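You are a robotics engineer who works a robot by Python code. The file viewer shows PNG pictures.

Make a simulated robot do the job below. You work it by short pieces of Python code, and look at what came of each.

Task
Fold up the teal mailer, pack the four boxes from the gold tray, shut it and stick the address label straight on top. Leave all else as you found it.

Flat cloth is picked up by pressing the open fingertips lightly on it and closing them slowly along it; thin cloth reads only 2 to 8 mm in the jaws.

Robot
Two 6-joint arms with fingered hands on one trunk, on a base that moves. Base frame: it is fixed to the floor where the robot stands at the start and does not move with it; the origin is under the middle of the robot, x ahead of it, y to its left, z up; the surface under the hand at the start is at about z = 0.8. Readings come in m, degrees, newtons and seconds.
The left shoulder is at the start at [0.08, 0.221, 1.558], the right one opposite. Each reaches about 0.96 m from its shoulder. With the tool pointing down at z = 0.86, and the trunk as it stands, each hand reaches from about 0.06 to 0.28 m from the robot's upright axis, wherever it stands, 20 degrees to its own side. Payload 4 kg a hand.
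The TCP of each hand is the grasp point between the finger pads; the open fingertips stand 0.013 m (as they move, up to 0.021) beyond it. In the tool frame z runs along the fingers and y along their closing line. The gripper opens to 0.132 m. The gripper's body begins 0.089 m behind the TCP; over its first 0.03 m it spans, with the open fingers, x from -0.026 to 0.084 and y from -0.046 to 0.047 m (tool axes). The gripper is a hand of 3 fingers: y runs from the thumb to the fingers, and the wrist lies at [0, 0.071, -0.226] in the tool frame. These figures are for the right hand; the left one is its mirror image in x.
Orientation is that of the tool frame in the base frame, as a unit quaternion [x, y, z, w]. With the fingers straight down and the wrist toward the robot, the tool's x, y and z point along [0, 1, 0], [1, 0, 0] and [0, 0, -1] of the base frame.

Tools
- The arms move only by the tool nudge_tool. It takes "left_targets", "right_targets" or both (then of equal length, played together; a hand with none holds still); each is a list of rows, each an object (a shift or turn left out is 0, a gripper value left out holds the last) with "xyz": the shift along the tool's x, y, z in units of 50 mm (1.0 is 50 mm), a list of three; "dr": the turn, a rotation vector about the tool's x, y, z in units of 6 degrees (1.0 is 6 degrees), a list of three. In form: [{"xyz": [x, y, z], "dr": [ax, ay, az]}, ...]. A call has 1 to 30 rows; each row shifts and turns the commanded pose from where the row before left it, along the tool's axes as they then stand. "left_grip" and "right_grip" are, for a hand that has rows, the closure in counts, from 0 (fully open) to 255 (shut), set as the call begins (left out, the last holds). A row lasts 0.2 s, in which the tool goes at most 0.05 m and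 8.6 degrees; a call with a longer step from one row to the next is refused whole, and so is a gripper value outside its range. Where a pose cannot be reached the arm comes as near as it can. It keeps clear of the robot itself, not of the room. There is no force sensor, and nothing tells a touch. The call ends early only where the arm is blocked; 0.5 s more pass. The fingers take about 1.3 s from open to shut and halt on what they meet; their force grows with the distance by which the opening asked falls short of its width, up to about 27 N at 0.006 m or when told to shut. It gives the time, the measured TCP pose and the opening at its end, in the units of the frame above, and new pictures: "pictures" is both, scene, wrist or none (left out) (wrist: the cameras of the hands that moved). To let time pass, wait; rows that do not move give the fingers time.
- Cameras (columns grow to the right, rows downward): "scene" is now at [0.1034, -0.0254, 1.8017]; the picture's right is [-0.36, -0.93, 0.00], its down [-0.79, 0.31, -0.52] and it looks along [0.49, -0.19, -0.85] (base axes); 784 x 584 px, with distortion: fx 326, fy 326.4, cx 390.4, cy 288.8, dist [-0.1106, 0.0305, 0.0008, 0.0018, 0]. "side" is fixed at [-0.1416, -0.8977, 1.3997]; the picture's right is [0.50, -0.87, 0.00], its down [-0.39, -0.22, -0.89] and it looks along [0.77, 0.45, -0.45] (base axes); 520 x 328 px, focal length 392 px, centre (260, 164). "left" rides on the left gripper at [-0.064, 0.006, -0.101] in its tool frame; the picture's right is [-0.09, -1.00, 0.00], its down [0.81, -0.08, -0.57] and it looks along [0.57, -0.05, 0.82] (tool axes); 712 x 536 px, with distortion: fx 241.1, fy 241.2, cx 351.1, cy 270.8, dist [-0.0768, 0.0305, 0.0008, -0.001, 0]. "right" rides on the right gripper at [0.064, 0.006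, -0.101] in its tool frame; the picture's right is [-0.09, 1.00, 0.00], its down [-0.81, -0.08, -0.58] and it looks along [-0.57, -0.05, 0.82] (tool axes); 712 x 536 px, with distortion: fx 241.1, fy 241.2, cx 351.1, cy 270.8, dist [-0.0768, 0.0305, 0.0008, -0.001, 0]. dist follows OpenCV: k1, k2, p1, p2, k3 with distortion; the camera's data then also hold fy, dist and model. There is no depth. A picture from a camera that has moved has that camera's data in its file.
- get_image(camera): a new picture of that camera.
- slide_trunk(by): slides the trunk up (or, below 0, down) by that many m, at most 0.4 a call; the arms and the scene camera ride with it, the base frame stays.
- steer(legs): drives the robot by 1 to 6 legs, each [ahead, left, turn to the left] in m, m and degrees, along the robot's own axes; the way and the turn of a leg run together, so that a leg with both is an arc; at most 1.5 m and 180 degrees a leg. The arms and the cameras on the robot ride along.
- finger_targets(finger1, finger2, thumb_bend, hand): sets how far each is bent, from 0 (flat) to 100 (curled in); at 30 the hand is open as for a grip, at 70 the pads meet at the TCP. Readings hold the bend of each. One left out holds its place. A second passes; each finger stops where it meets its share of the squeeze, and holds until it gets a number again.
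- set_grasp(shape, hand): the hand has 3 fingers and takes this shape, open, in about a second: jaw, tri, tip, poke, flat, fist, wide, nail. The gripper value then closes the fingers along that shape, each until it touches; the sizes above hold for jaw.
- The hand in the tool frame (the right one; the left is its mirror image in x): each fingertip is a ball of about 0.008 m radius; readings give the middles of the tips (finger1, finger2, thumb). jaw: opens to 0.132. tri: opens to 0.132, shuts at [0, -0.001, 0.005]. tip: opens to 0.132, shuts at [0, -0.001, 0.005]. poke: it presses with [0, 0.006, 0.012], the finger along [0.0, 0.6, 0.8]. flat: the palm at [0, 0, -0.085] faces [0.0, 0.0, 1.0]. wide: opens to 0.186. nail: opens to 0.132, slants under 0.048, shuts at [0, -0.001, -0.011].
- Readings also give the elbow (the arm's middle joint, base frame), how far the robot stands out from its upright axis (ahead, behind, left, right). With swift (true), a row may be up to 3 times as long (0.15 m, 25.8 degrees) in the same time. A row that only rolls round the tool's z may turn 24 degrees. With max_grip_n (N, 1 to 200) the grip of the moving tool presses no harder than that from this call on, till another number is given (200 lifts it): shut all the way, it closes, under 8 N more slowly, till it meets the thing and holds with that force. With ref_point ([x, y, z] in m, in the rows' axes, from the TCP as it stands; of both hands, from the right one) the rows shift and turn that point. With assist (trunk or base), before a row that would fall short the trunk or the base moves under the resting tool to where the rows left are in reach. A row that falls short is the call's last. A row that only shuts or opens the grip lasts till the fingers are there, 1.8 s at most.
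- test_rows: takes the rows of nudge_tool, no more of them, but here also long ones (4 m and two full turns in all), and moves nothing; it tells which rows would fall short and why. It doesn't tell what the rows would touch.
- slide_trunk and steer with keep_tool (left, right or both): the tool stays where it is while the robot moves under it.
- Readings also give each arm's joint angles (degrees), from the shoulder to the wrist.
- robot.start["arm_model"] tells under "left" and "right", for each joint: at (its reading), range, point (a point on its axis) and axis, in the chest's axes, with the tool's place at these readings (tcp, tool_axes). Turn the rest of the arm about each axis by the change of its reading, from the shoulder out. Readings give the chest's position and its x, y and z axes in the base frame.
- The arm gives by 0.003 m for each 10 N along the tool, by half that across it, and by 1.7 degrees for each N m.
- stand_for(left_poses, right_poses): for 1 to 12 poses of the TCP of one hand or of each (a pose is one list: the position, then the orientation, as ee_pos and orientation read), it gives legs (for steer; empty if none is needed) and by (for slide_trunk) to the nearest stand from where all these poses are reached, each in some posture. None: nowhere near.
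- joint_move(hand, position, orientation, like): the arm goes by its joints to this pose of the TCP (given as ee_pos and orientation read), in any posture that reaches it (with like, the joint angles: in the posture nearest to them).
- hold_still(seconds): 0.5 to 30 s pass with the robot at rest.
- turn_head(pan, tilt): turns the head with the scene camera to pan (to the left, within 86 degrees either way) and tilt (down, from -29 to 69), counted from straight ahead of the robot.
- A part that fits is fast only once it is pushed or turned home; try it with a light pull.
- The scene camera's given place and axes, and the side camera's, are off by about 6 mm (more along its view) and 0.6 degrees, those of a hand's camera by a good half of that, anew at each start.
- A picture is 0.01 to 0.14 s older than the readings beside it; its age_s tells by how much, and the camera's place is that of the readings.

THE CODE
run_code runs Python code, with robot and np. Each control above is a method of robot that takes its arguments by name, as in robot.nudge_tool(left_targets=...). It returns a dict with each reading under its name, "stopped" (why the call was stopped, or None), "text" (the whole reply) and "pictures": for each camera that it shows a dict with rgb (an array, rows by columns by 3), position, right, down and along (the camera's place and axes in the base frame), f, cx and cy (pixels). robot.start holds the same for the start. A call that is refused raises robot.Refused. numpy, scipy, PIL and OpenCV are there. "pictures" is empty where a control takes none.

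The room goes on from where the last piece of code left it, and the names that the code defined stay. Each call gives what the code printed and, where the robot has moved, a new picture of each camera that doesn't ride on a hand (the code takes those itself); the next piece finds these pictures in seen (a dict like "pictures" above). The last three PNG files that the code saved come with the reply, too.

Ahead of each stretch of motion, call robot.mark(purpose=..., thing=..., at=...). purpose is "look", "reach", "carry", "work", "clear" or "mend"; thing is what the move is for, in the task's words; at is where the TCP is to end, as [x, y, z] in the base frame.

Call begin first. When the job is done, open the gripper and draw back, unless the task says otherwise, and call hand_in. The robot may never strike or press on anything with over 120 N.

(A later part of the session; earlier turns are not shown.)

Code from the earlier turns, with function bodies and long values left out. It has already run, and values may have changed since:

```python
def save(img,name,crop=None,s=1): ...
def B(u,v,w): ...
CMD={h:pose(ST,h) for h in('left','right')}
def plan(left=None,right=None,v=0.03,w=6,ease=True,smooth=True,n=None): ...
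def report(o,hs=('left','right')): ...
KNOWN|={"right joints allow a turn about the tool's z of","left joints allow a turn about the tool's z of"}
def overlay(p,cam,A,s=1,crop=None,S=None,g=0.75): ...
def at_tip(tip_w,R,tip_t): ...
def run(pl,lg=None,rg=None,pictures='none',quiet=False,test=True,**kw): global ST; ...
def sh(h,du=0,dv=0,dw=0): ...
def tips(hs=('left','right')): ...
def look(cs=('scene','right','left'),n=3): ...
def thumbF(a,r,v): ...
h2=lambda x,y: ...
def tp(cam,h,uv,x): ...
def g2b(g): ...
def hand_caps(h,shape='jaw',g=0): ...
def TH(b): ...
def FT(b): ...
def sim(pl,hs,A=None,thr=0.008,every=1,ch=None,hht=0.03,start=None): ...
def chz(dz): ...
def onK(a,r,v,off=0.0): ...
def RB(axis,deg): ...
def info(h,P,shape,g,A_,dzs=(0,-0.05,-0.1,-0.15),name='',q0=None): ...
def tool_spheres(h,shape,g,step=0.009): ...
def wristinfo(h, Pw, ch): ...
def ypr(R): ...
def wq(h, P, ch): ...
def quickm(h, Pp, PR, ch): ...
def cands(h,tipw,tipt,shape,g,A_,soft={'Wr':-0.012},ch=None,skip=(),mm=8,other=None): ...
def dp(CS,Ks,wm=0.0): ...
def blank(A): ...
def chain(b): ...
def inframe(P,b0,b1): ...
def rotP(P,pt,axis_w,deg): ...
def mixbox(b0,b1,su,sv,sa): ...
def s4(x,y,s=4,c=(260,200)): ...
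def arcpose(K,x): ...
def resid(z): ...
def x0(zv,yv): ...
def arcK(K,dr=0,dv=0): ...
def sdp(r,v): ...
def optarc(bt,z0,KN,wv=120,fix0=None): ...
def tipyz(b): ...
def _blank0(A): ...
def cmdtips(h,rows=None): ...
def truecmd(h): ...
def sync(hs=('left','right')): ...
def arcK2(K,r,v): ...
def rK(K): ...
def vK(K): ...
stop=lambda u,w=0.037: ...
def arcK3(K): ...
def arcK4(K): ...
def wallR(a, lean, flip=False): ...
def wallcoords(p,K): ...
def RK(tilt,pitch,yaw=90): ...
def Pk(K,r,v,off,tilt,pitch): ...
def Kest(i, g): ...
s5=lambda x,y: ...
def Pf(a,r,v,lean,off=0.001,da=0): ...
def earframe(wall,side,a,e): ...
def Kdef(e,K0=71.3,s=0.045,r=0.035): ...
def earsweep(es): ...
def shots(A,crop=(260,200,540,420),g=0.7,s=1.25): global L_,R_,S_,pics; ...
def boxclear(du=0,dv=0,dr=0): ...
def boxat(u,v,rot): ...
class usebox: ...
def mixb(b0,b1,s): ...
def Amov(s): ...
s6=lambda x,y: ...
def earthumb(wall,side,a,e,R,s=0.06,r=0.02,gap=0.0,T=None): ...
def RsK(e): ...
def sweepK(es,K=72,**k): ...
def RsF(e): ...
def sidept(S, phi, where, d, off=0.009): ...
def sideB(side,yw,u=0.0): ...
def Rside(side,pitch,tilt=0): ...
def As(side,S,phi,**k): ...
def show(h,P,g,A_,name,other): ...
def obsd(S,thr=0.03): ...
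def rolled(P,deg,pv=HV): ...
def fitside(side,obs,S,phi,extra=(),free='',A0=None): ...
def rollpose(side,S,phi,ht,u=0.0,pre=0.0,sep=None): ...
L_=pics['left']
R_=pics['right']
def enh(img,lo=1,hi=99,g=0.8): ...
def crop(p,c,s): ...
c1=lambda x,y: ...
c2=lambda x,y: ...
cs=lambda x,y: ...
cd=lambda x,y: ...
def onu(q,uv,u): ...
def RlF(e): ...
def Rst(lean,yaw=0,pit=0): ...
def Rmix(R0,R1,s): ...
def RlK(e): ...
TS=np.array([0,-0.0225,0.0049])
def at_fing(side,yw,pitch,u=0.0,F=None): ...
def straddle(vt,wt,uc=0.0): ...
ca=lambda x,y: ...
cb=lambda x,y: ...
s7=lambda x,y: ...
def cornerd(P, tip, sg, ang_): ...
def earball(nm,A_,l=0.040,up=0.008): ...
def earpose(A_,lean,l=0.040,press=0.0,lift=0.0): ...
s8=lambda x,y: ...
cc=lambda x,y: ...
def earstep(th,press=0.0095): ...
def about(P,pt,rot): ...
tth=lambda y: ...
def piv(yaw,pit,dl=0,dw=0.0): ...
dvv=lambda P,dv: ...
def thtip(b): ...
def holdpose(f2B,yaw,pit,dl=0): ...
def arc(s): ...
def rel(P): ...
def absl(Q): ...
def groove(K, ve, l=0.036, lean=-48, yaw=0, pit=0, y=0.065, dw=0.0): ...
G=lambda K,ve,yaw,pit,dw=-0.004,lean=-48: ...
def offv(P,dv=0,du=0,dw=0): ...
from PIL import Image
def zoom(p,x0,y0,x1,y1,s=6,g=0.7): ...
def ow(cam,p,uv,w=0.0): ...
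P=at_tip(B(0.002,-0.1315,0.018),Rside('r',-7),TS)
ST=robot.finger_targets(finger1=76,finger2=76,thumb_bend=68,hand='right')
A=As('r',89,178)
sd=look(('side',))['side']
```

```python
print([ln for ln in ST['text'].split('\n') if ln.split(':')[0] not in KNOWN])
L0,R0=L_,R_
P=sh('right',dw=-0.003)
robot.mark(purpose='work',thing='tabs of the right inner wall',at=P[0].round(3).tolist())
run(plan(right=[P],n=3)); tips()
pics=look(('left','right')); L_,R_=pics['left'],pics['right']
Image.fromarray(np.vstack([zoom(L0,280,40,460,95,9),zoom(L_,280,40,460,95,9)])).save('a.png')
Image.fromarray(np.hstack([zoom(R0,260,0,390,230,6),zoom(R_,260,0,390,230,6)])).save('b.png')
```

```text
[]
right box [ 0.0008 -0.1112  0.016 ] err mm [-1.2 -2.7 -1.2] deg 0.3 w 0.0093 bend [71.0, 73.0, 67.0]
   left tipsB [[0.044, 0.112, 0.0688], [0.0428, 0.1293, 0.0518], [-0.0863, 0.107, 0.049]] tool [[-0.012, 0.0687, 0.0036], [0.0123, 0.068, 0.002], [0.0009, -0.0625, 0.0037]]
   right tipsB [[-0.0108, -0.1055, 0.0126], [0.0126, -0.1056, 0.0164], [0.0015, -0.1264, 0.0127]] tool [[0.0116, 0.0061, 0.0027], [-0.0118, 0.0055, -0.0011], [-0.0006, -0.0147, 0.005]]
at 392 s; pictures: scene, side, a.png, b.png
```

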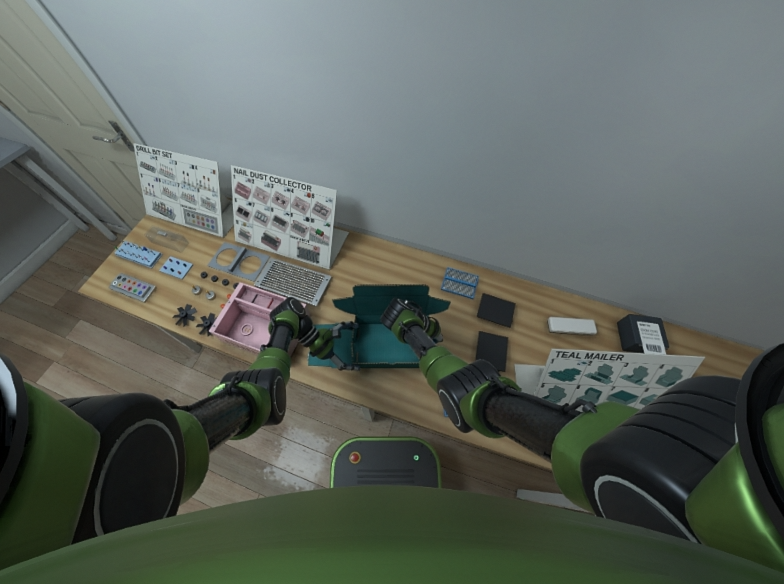

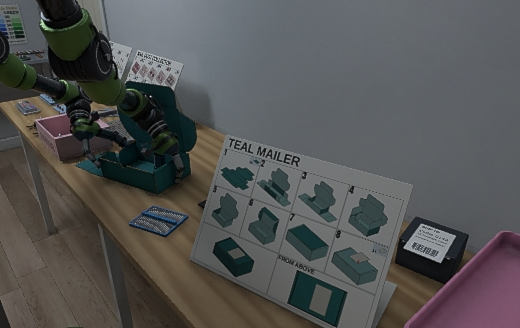

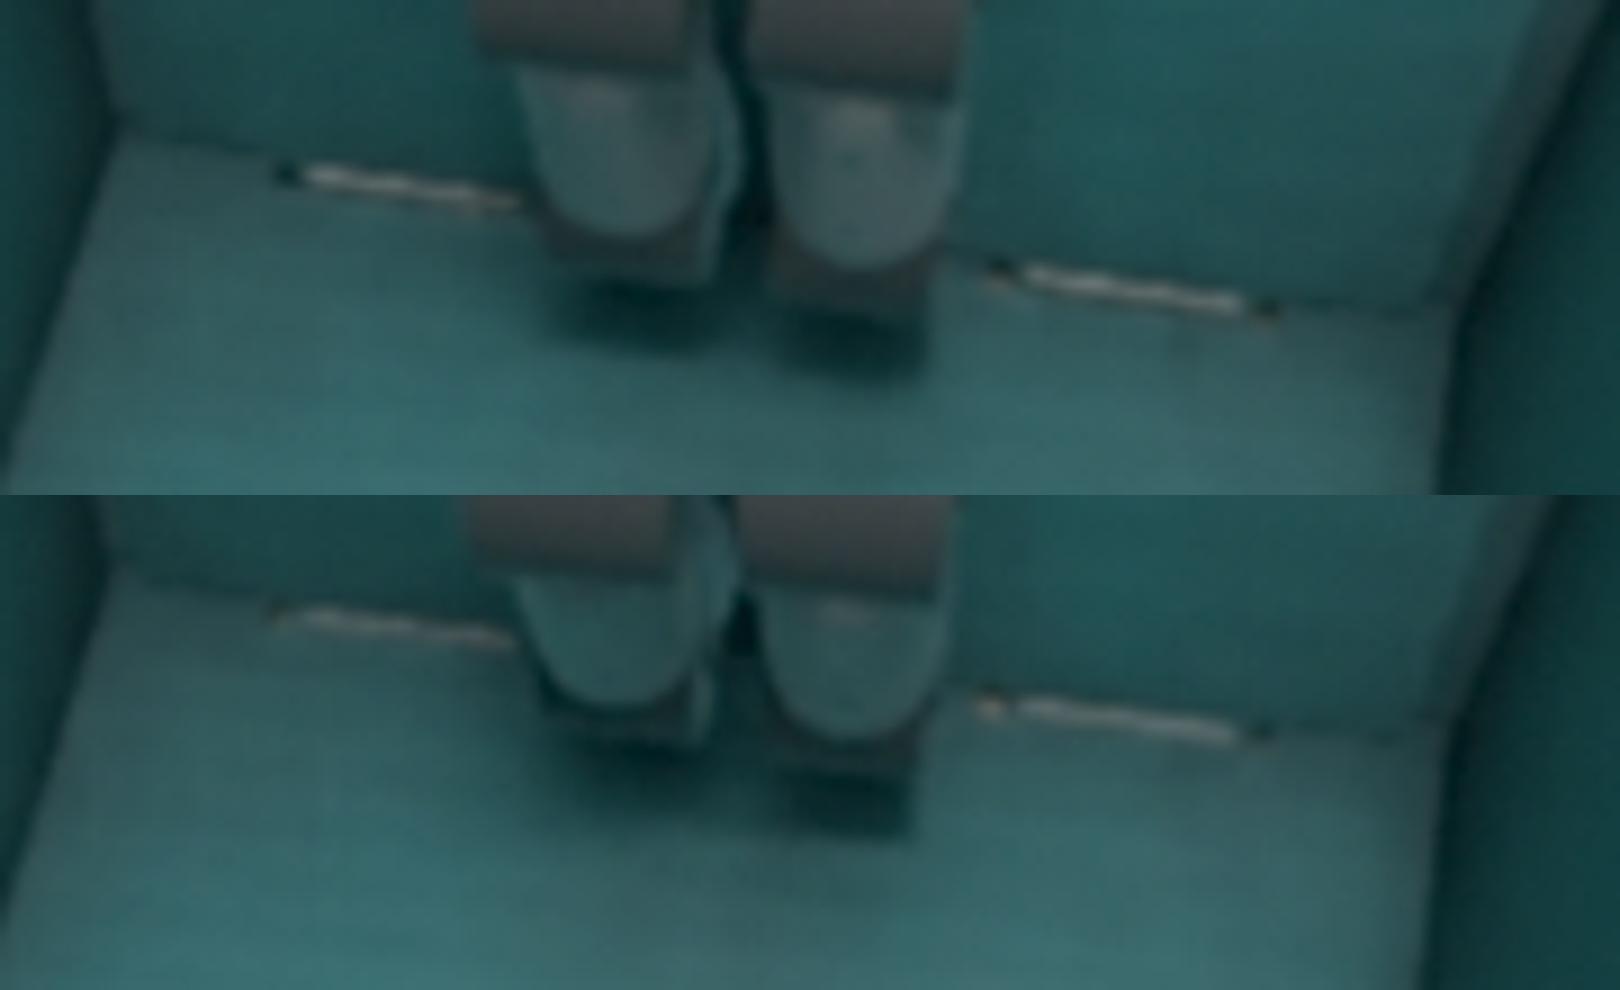

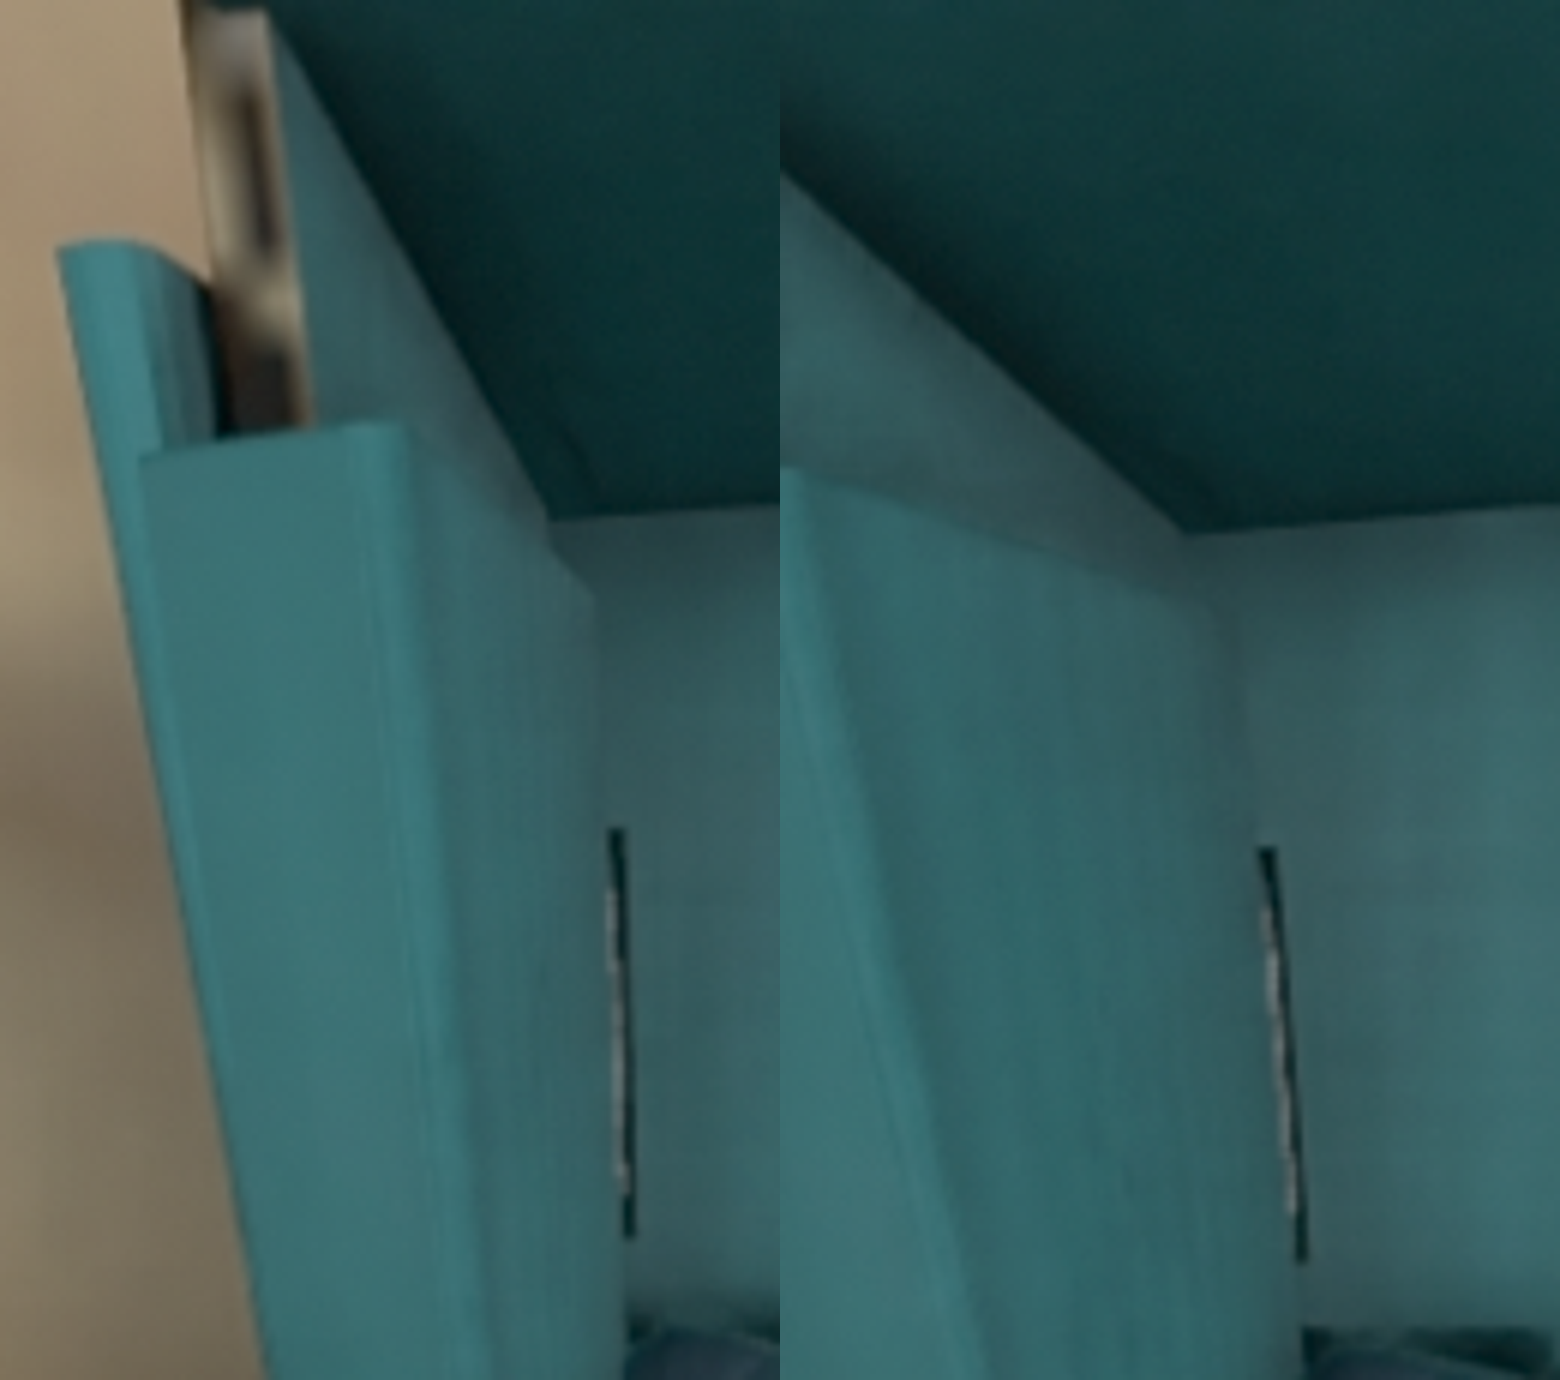

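```python
robot.mark(purpose='clear',thing='right wall of the teal mailer',at=CMD['right'][0].round(3).tolist())
ST=robot.finger_targets(finger1=58,finger2=58,thumb_bend=58,hand='right'); report(ST); tips()
A=As('r',89,180)
shots(A,(250,170,550,440))
```

```text
left box [-0.0247  0.1156  0.0569] err mm [3.  0.7 0.7] deg 0.3 w 0.1168 bend [33.0, 34.0, 38.0]
right box [ 0.0017 -0.1096  0.017 ] err mm [-0.3 -1.1 -0.2] deg 0.4 w 0.046 bend [57.0, 57.0, 56.0]
   left tipsB [[0.0441, 0.1121, 0.0687], [0.0429, 0.1294, 0.0517], [-0.0862, 0.1071, 0.0489]] tool [[-0.012, 0.0687, 0.0036], [0.0123, 0.068, 0.002], [0.0009, -0.0625, 0.0037]]
   right tipsB [[-0.0106, -0.0815, 0.0093], [0.0141, -0.0797, 0.0083], [0.0019, -0.1408, 0.0164]] tool [[0.0123, 0.0289, 0.0043], [-0.0124, 0.0307, 0.0051], [-0.0001, -0.0309, 0.0042]]
at 393 s; pictures: scene, side, a.png, b.png, c.png
```

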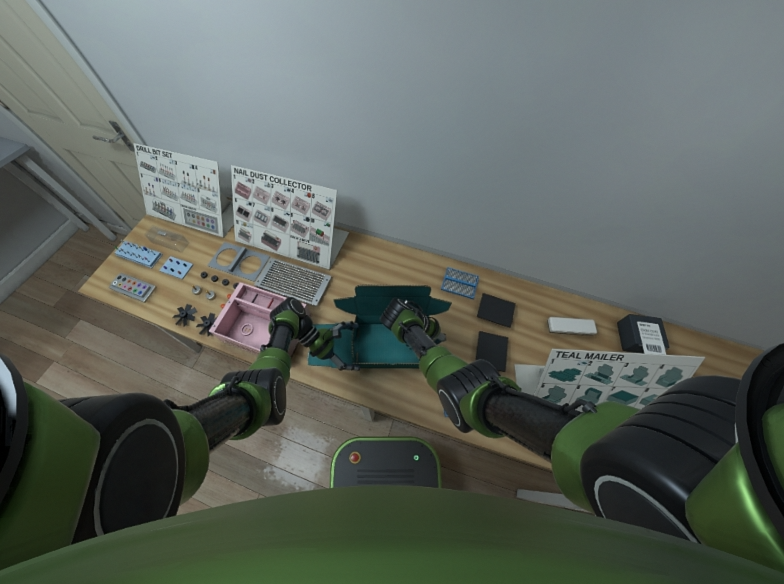

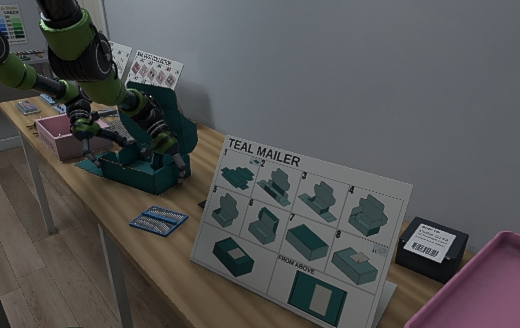

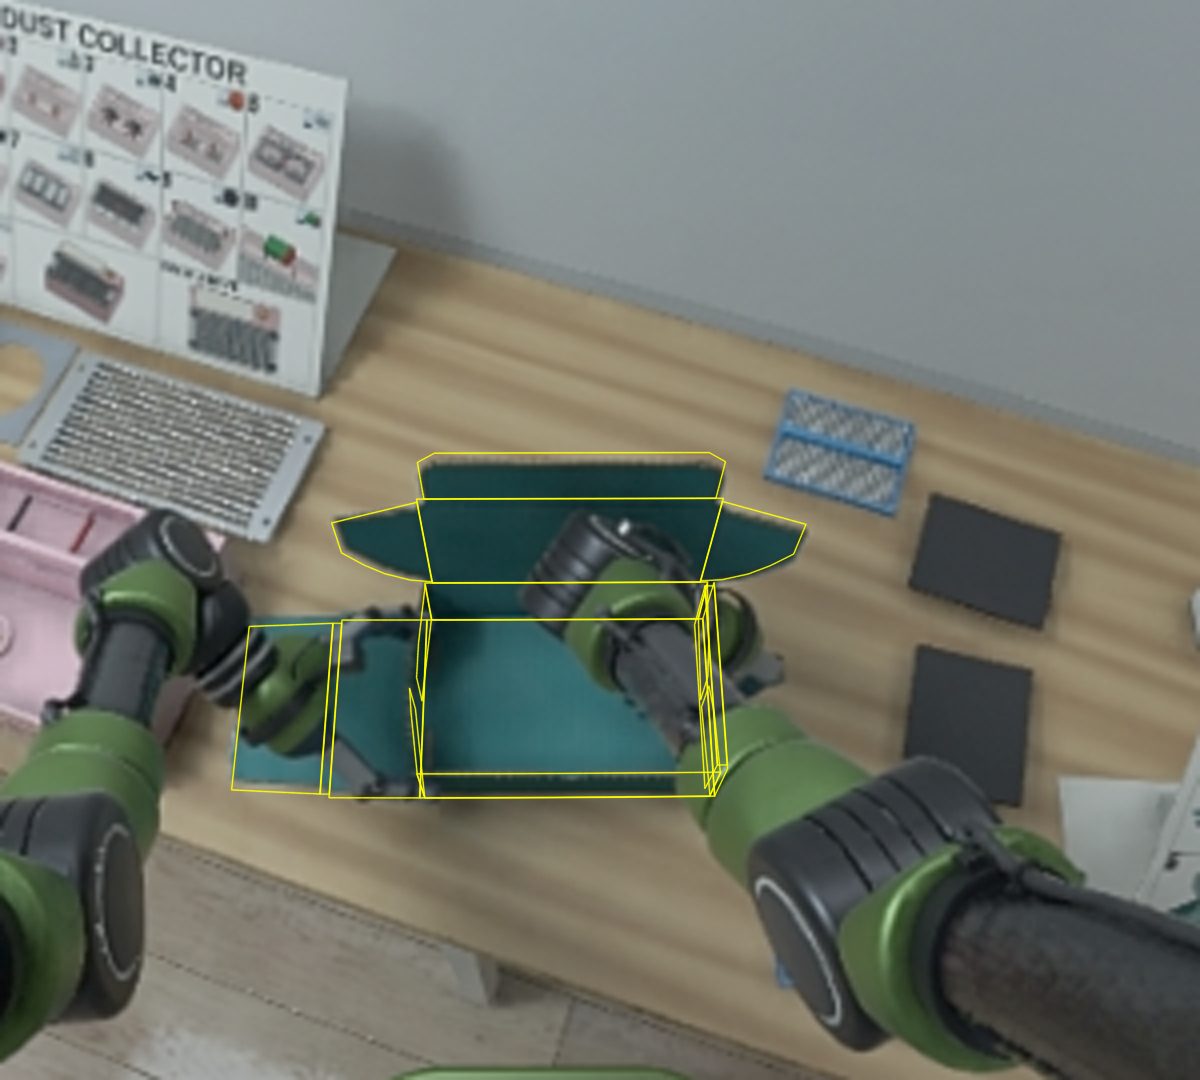

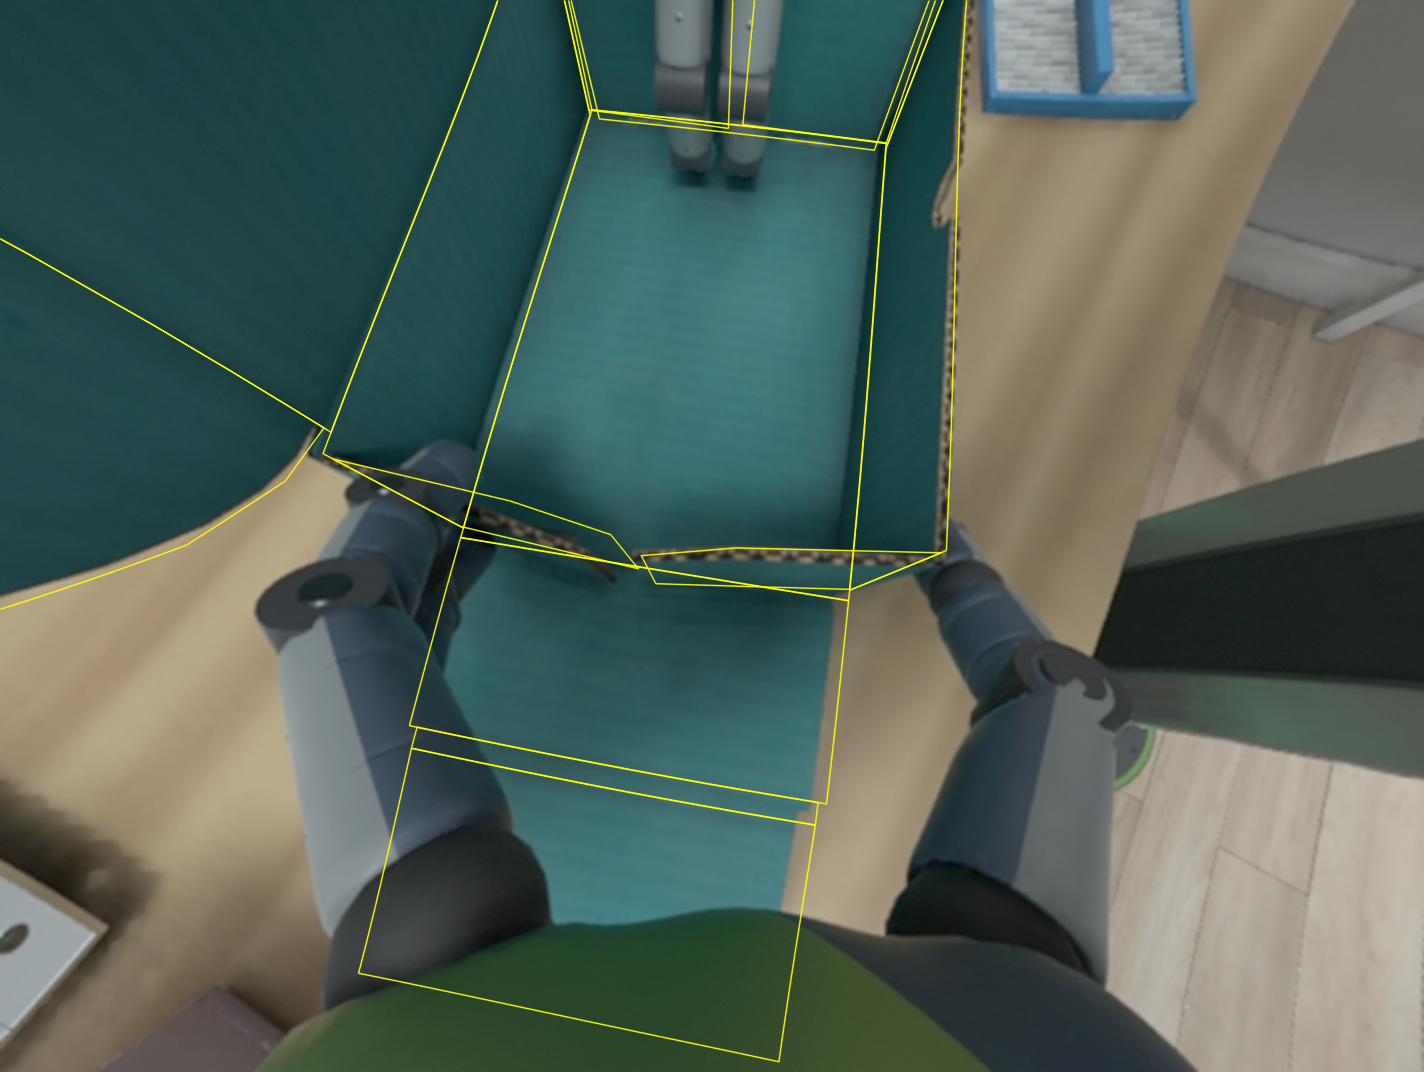

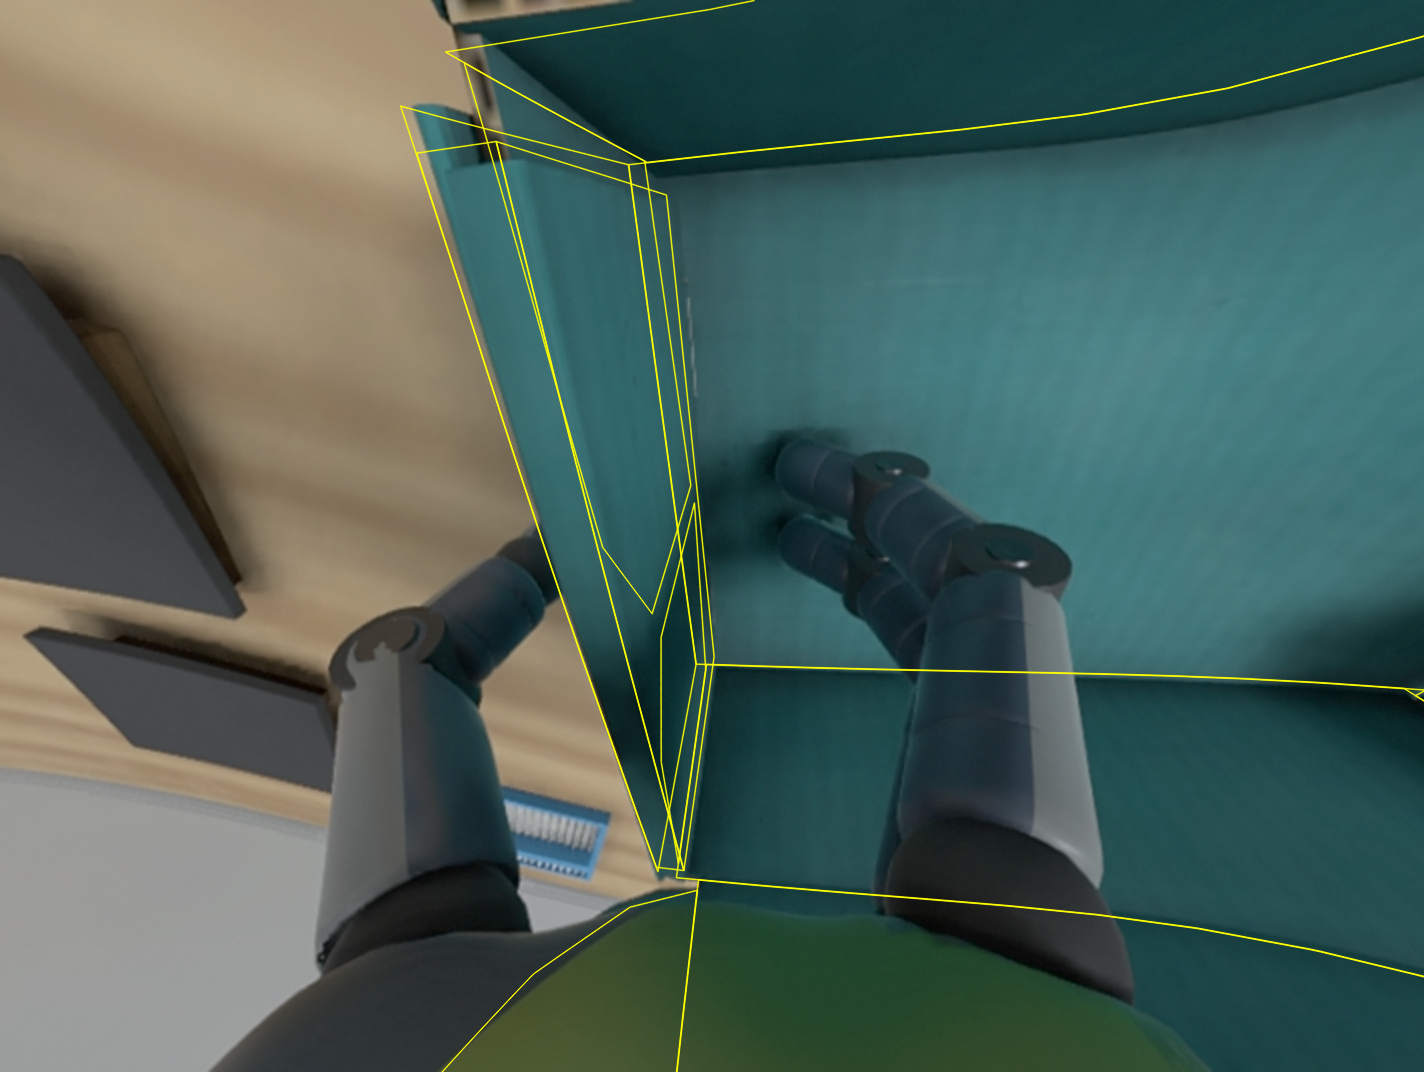

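```python
for n,uv,w in [('S outer',(415,107),0.0735),('spine o',(447,170),0.075),('spine i',(527,160),0.075),('rear o',(660,878),0.0735),('F corner',(452,22),0.0726),('floor corner',(652,178),0),('barb',(688,300),0),('barb2',(695,378),0)]:
    print(n,ow('right',R_,(uv[0]/2,uv[1]/2),w))
for n,uv,w in [('F top L',(940,560),0.0726),('F top far',(970,10),0.0726),('base LF',(835,600),0.0),('floor RK',(585,118),0),('floor RF',(877,147),0),('K top L',(312,455),0.0715)]:
    print(n,ow('left',L_,(uv[0]/2,uv[1]/2),w))
FB=np.array([0,0.030,0.005])
Rp=Rside('r',10)
way=[at_tip(B(0.002,-0.083,0.05),Rside('r',0),FB),at_tip(B(0.002,-0.088,0.088),Rside('r',8),FB),at_tip(B(0.002,-0.104,0.096),Rp,FB),at_tip(B(0.002,-0.1125,0.090),Rp,FB)]
pl=plan(right=way,v=0.02,w=5)
sim(pl,{'left':('jaw',0,(36,38)),'right':('jaw',0,(57,57))},As('r',90,180),thr=0.012,every=1,hht=0.05)
```

```text
S outer [-0.0766 -0.1169  0.0735]
spine o [-0.0723 -0.115   0.075 ]
spine i [-0.0722 -0.1079  0.075 ]
rear o [ 0.0791 -0.118   0.0735]
F corner [-0.0809 -0.1122  0.0726]
floor corner [-0.0741 -0.1127  0.    ]
barb [-0.0499 -0.1075  0.    ]
barb2 [-0.0315 -0.1076  0.    ]
F top L [-0.0784  0.1162  0.0726]
F top far [-0.0812 -0.0735  0.0726]
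base LF [-0.0722  0.1184  0.    ]
floor RK [ 0.0786 -0.1106  0.    ]
floor RF [-0.073  -0.1134  0.    ]
K top L [0.0814 0.1139 0.0715]
right rows 6 min margin 24 max err 0.0001 max joint step 9 end q [-13.   5.   0.  77. -29. -89. -75.]
0  R{T: (10, wrist)}
1  R{T: (9, wrist)}
2  R{T: (9, wrist)}
5  R{Sr: (10, f12), Pr: (9, f12), Ir: (10, f12)}
at 393 s; pictures: none, as the robot has not moved
```

```python
Pp=at_tip(B(0.002,-0.1125,0.077),Rp,FB)
robot.mark(purpose='work',thing='top of the right wall of the teal mailer',at=Pp[0].round(3).tolist())
pl=plan(right=way,v=0.02,w=5); pl['right']+= [at_tip(B(0.002,-0.1125,w),Rp,FB) for w in (0.085,0.081,0.077)]
run(pl); tips()
L0,R0=L_,R_
pics=look(('left','right')); L_,R_=pics['left'],pics['right']
Image.fromarray(np.vstack([zoom(L0,280,40,460,95,9),zoom(L_,280,40,460,95,9)])).save('a.png')
save(overlay(R_,'right',A,2,g=0.7),'b.png')
```

```text
right box [ 0.002  -0.1437  0.0836] err mm [-0.  -0.8  6.8] deg 0.8 w 0.0462 bend [57.0, 57.0, 57.0]
   left tipsB [[0.0437, 0.1127, 0.0688], [0.0436, 0.1286, 0.051], [-0.0867, 0.1066, 0.0491]] tool [[-0.0115, 0.0689, 0.0028], [0.0124, 0.0691, 0.003], [0.0009, -0.0625, 0.0037]]
   right tipsB [[-0.0105, -0.1144, 0.0827], [0.0135, -0.1136, 0.0836], [0.0022, -0.1733, 0.0736]] tool [[0.0124, 0.0287, 0.0063], [-0.0116, 0.0296, 0.0056], [-0.0001, -0.0309, 0.0042]]
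at 395 s; pictures: scene, side, a.png, b.png
```

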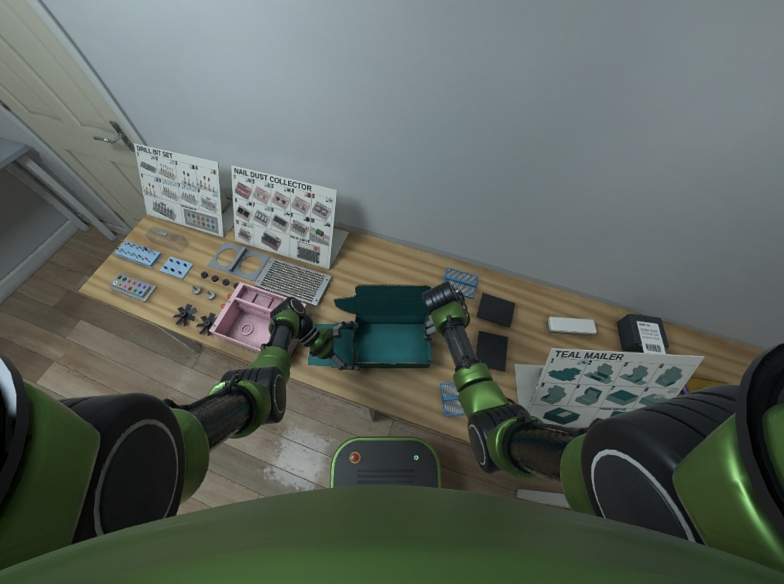

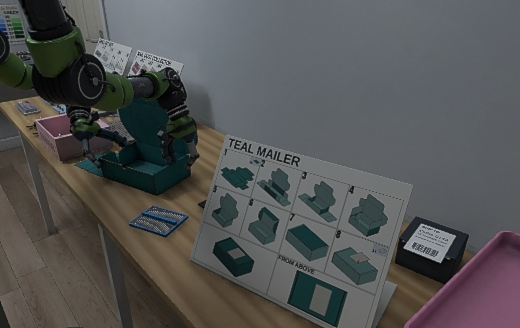

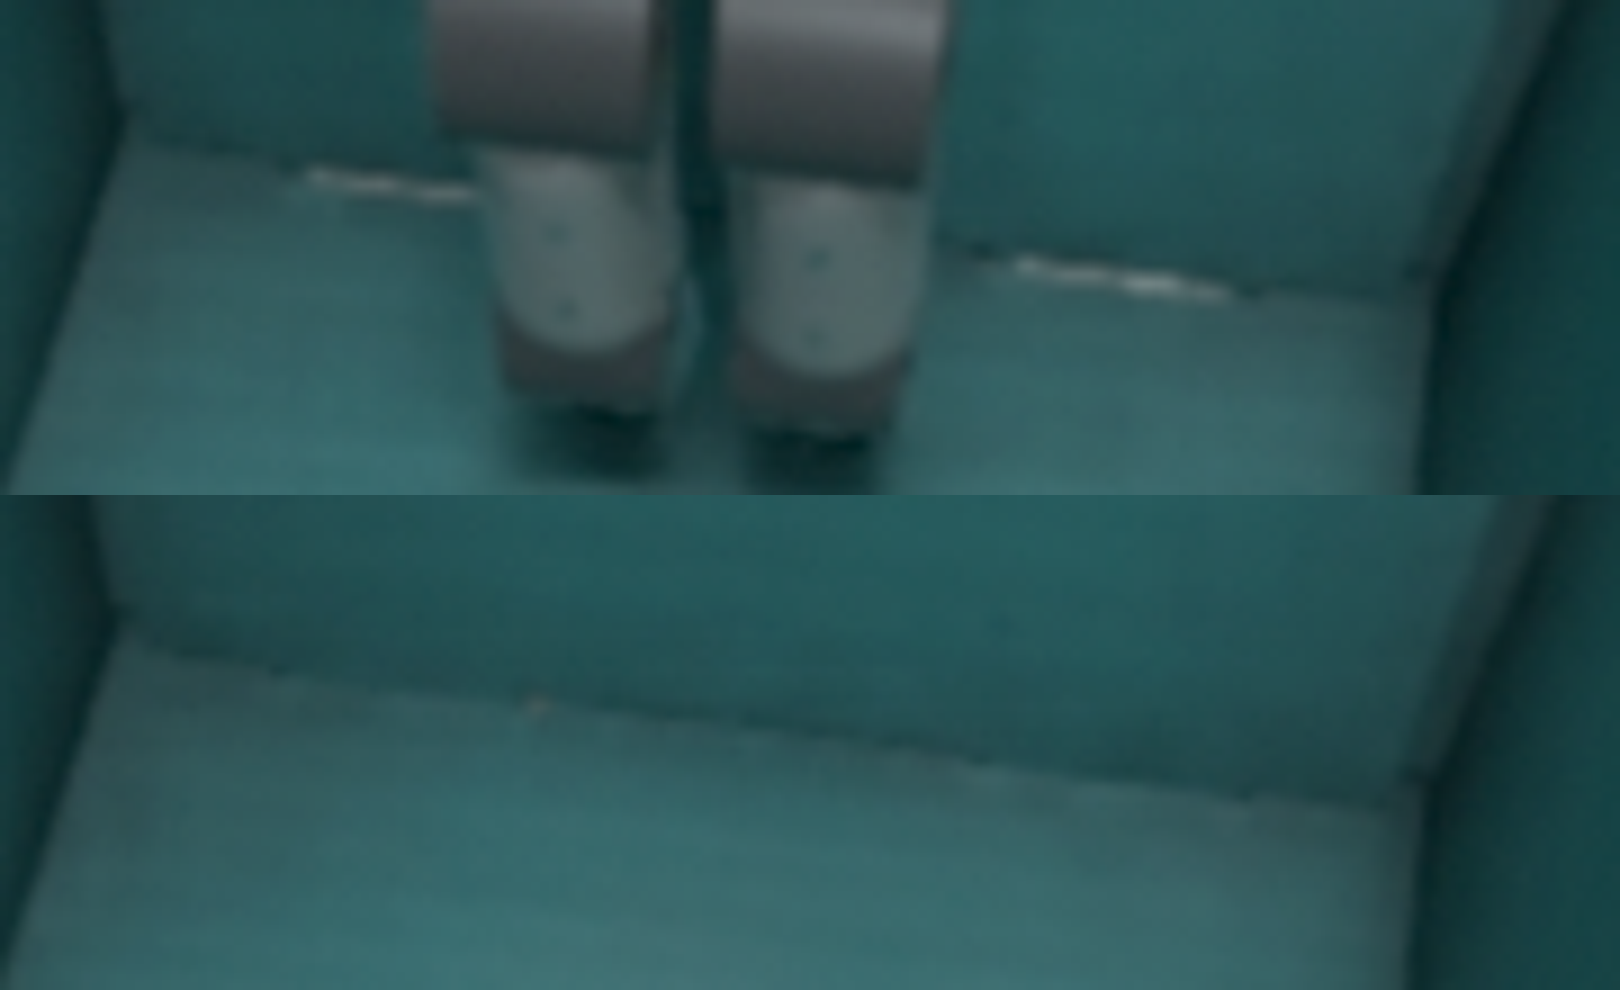

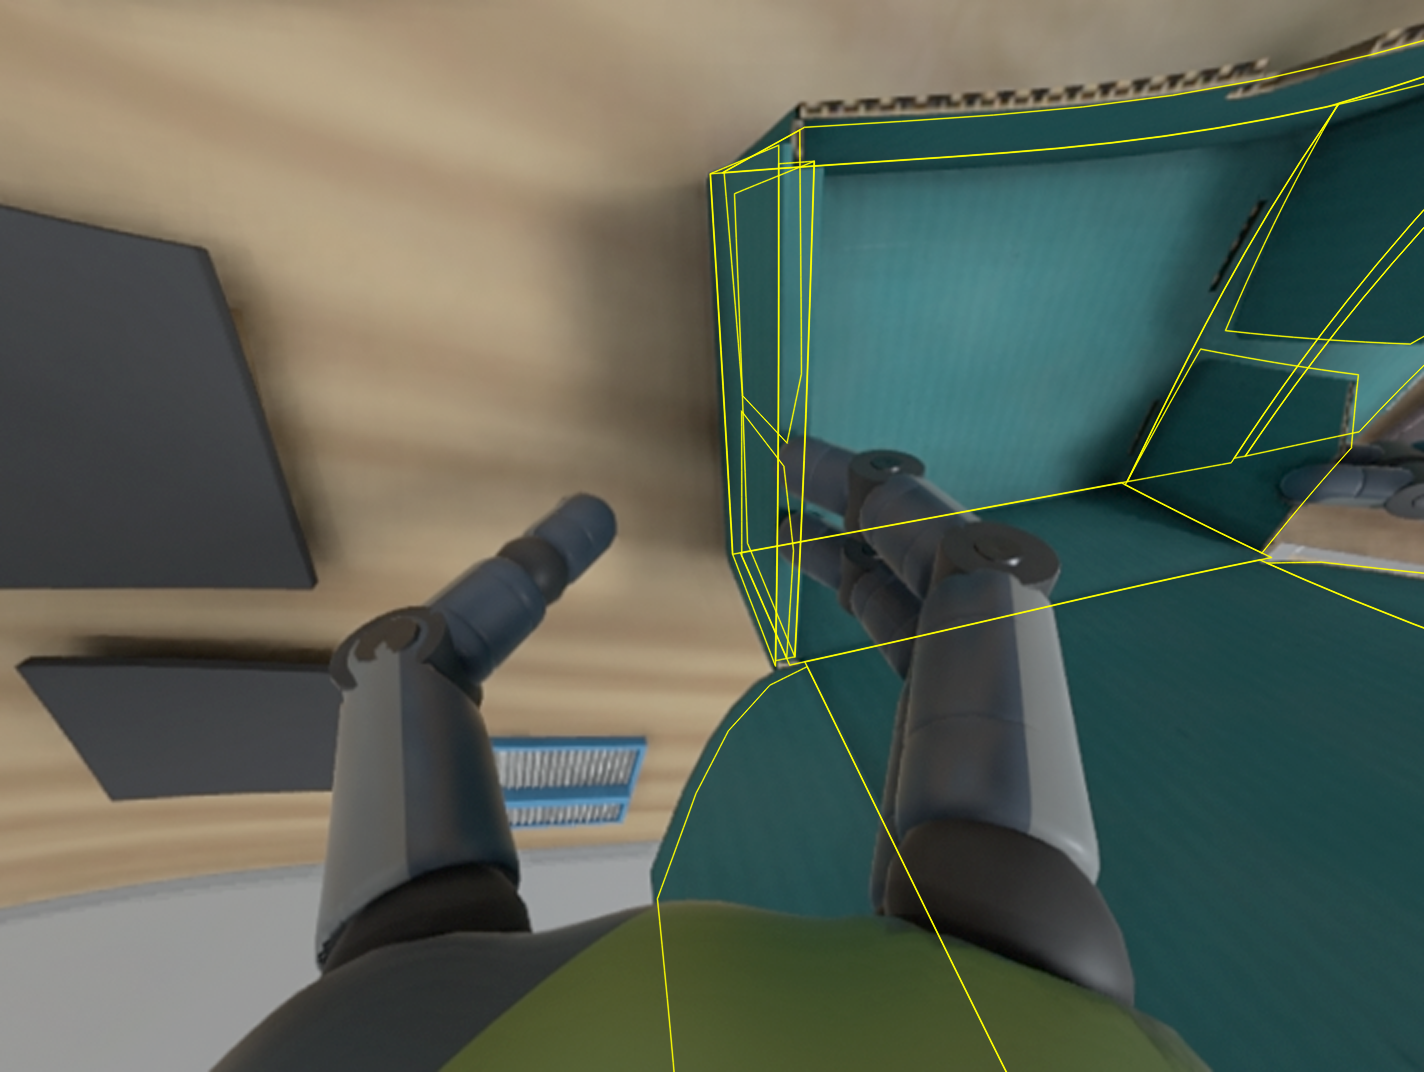

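```python
Pg=(B(0.002,-0.1128,0.05),Rside('r',10))
way=[at_tip(B(0.002,-0.1125,0.088),Rp,FB),at_tip(B(0.002,-0.098,0.091),Rp,FB),(B(0.002,-0.115,0.076),Rp),Pg]
pl=plan(right=way,v=0.015,w=5)
sim(pl,{'left':('jaw',0,(36,38)),'right':('jaw',0,(57,57))},As('r',90,180),thr=0.006,every=1,hht=0.05)
robot.mark(purpose='reach',thing='right wall of the teal mailer',at=Pg[0].round(3).tolist())
run(pl); tips(('right',))
L0,R0=L_,R_
pics=look(('left','right')); L_,R_=pics['left'],pics['right']
Image.fromarray(np.vstack([zoom(L0,280,40,460,95,9),zoom(L_,280,40,460,95,9)])).save('a.png')
save(overlay(R_,'right',A,2,g=0.7),'b.png')
```

```text
right rows 6 min margin 25 max err 0.0001 max joint step 3 end q [-17.   9.   0.  65. -29. -84. -68.]
right box [ 0.001  -0.1144  0.0489] err mm [-1.  -1.6 -1.1] deg 0.1 w 0.0458 bend [57.0, 57.0, 57.0]
   right tipsB [[-0.0114, -0.0851, 0.0477], [0.0131, -0.0838, 0.0495], [0.0011, -0.1441, 0.0393]] tool [[0.0124, 0.0287, 0.0063], [-0.0121, 0.0303, 0.0048], [-0.0001, -0.0309, 0.0042]]
at 398 s; pictures: scene, side, a.png, b.png
```

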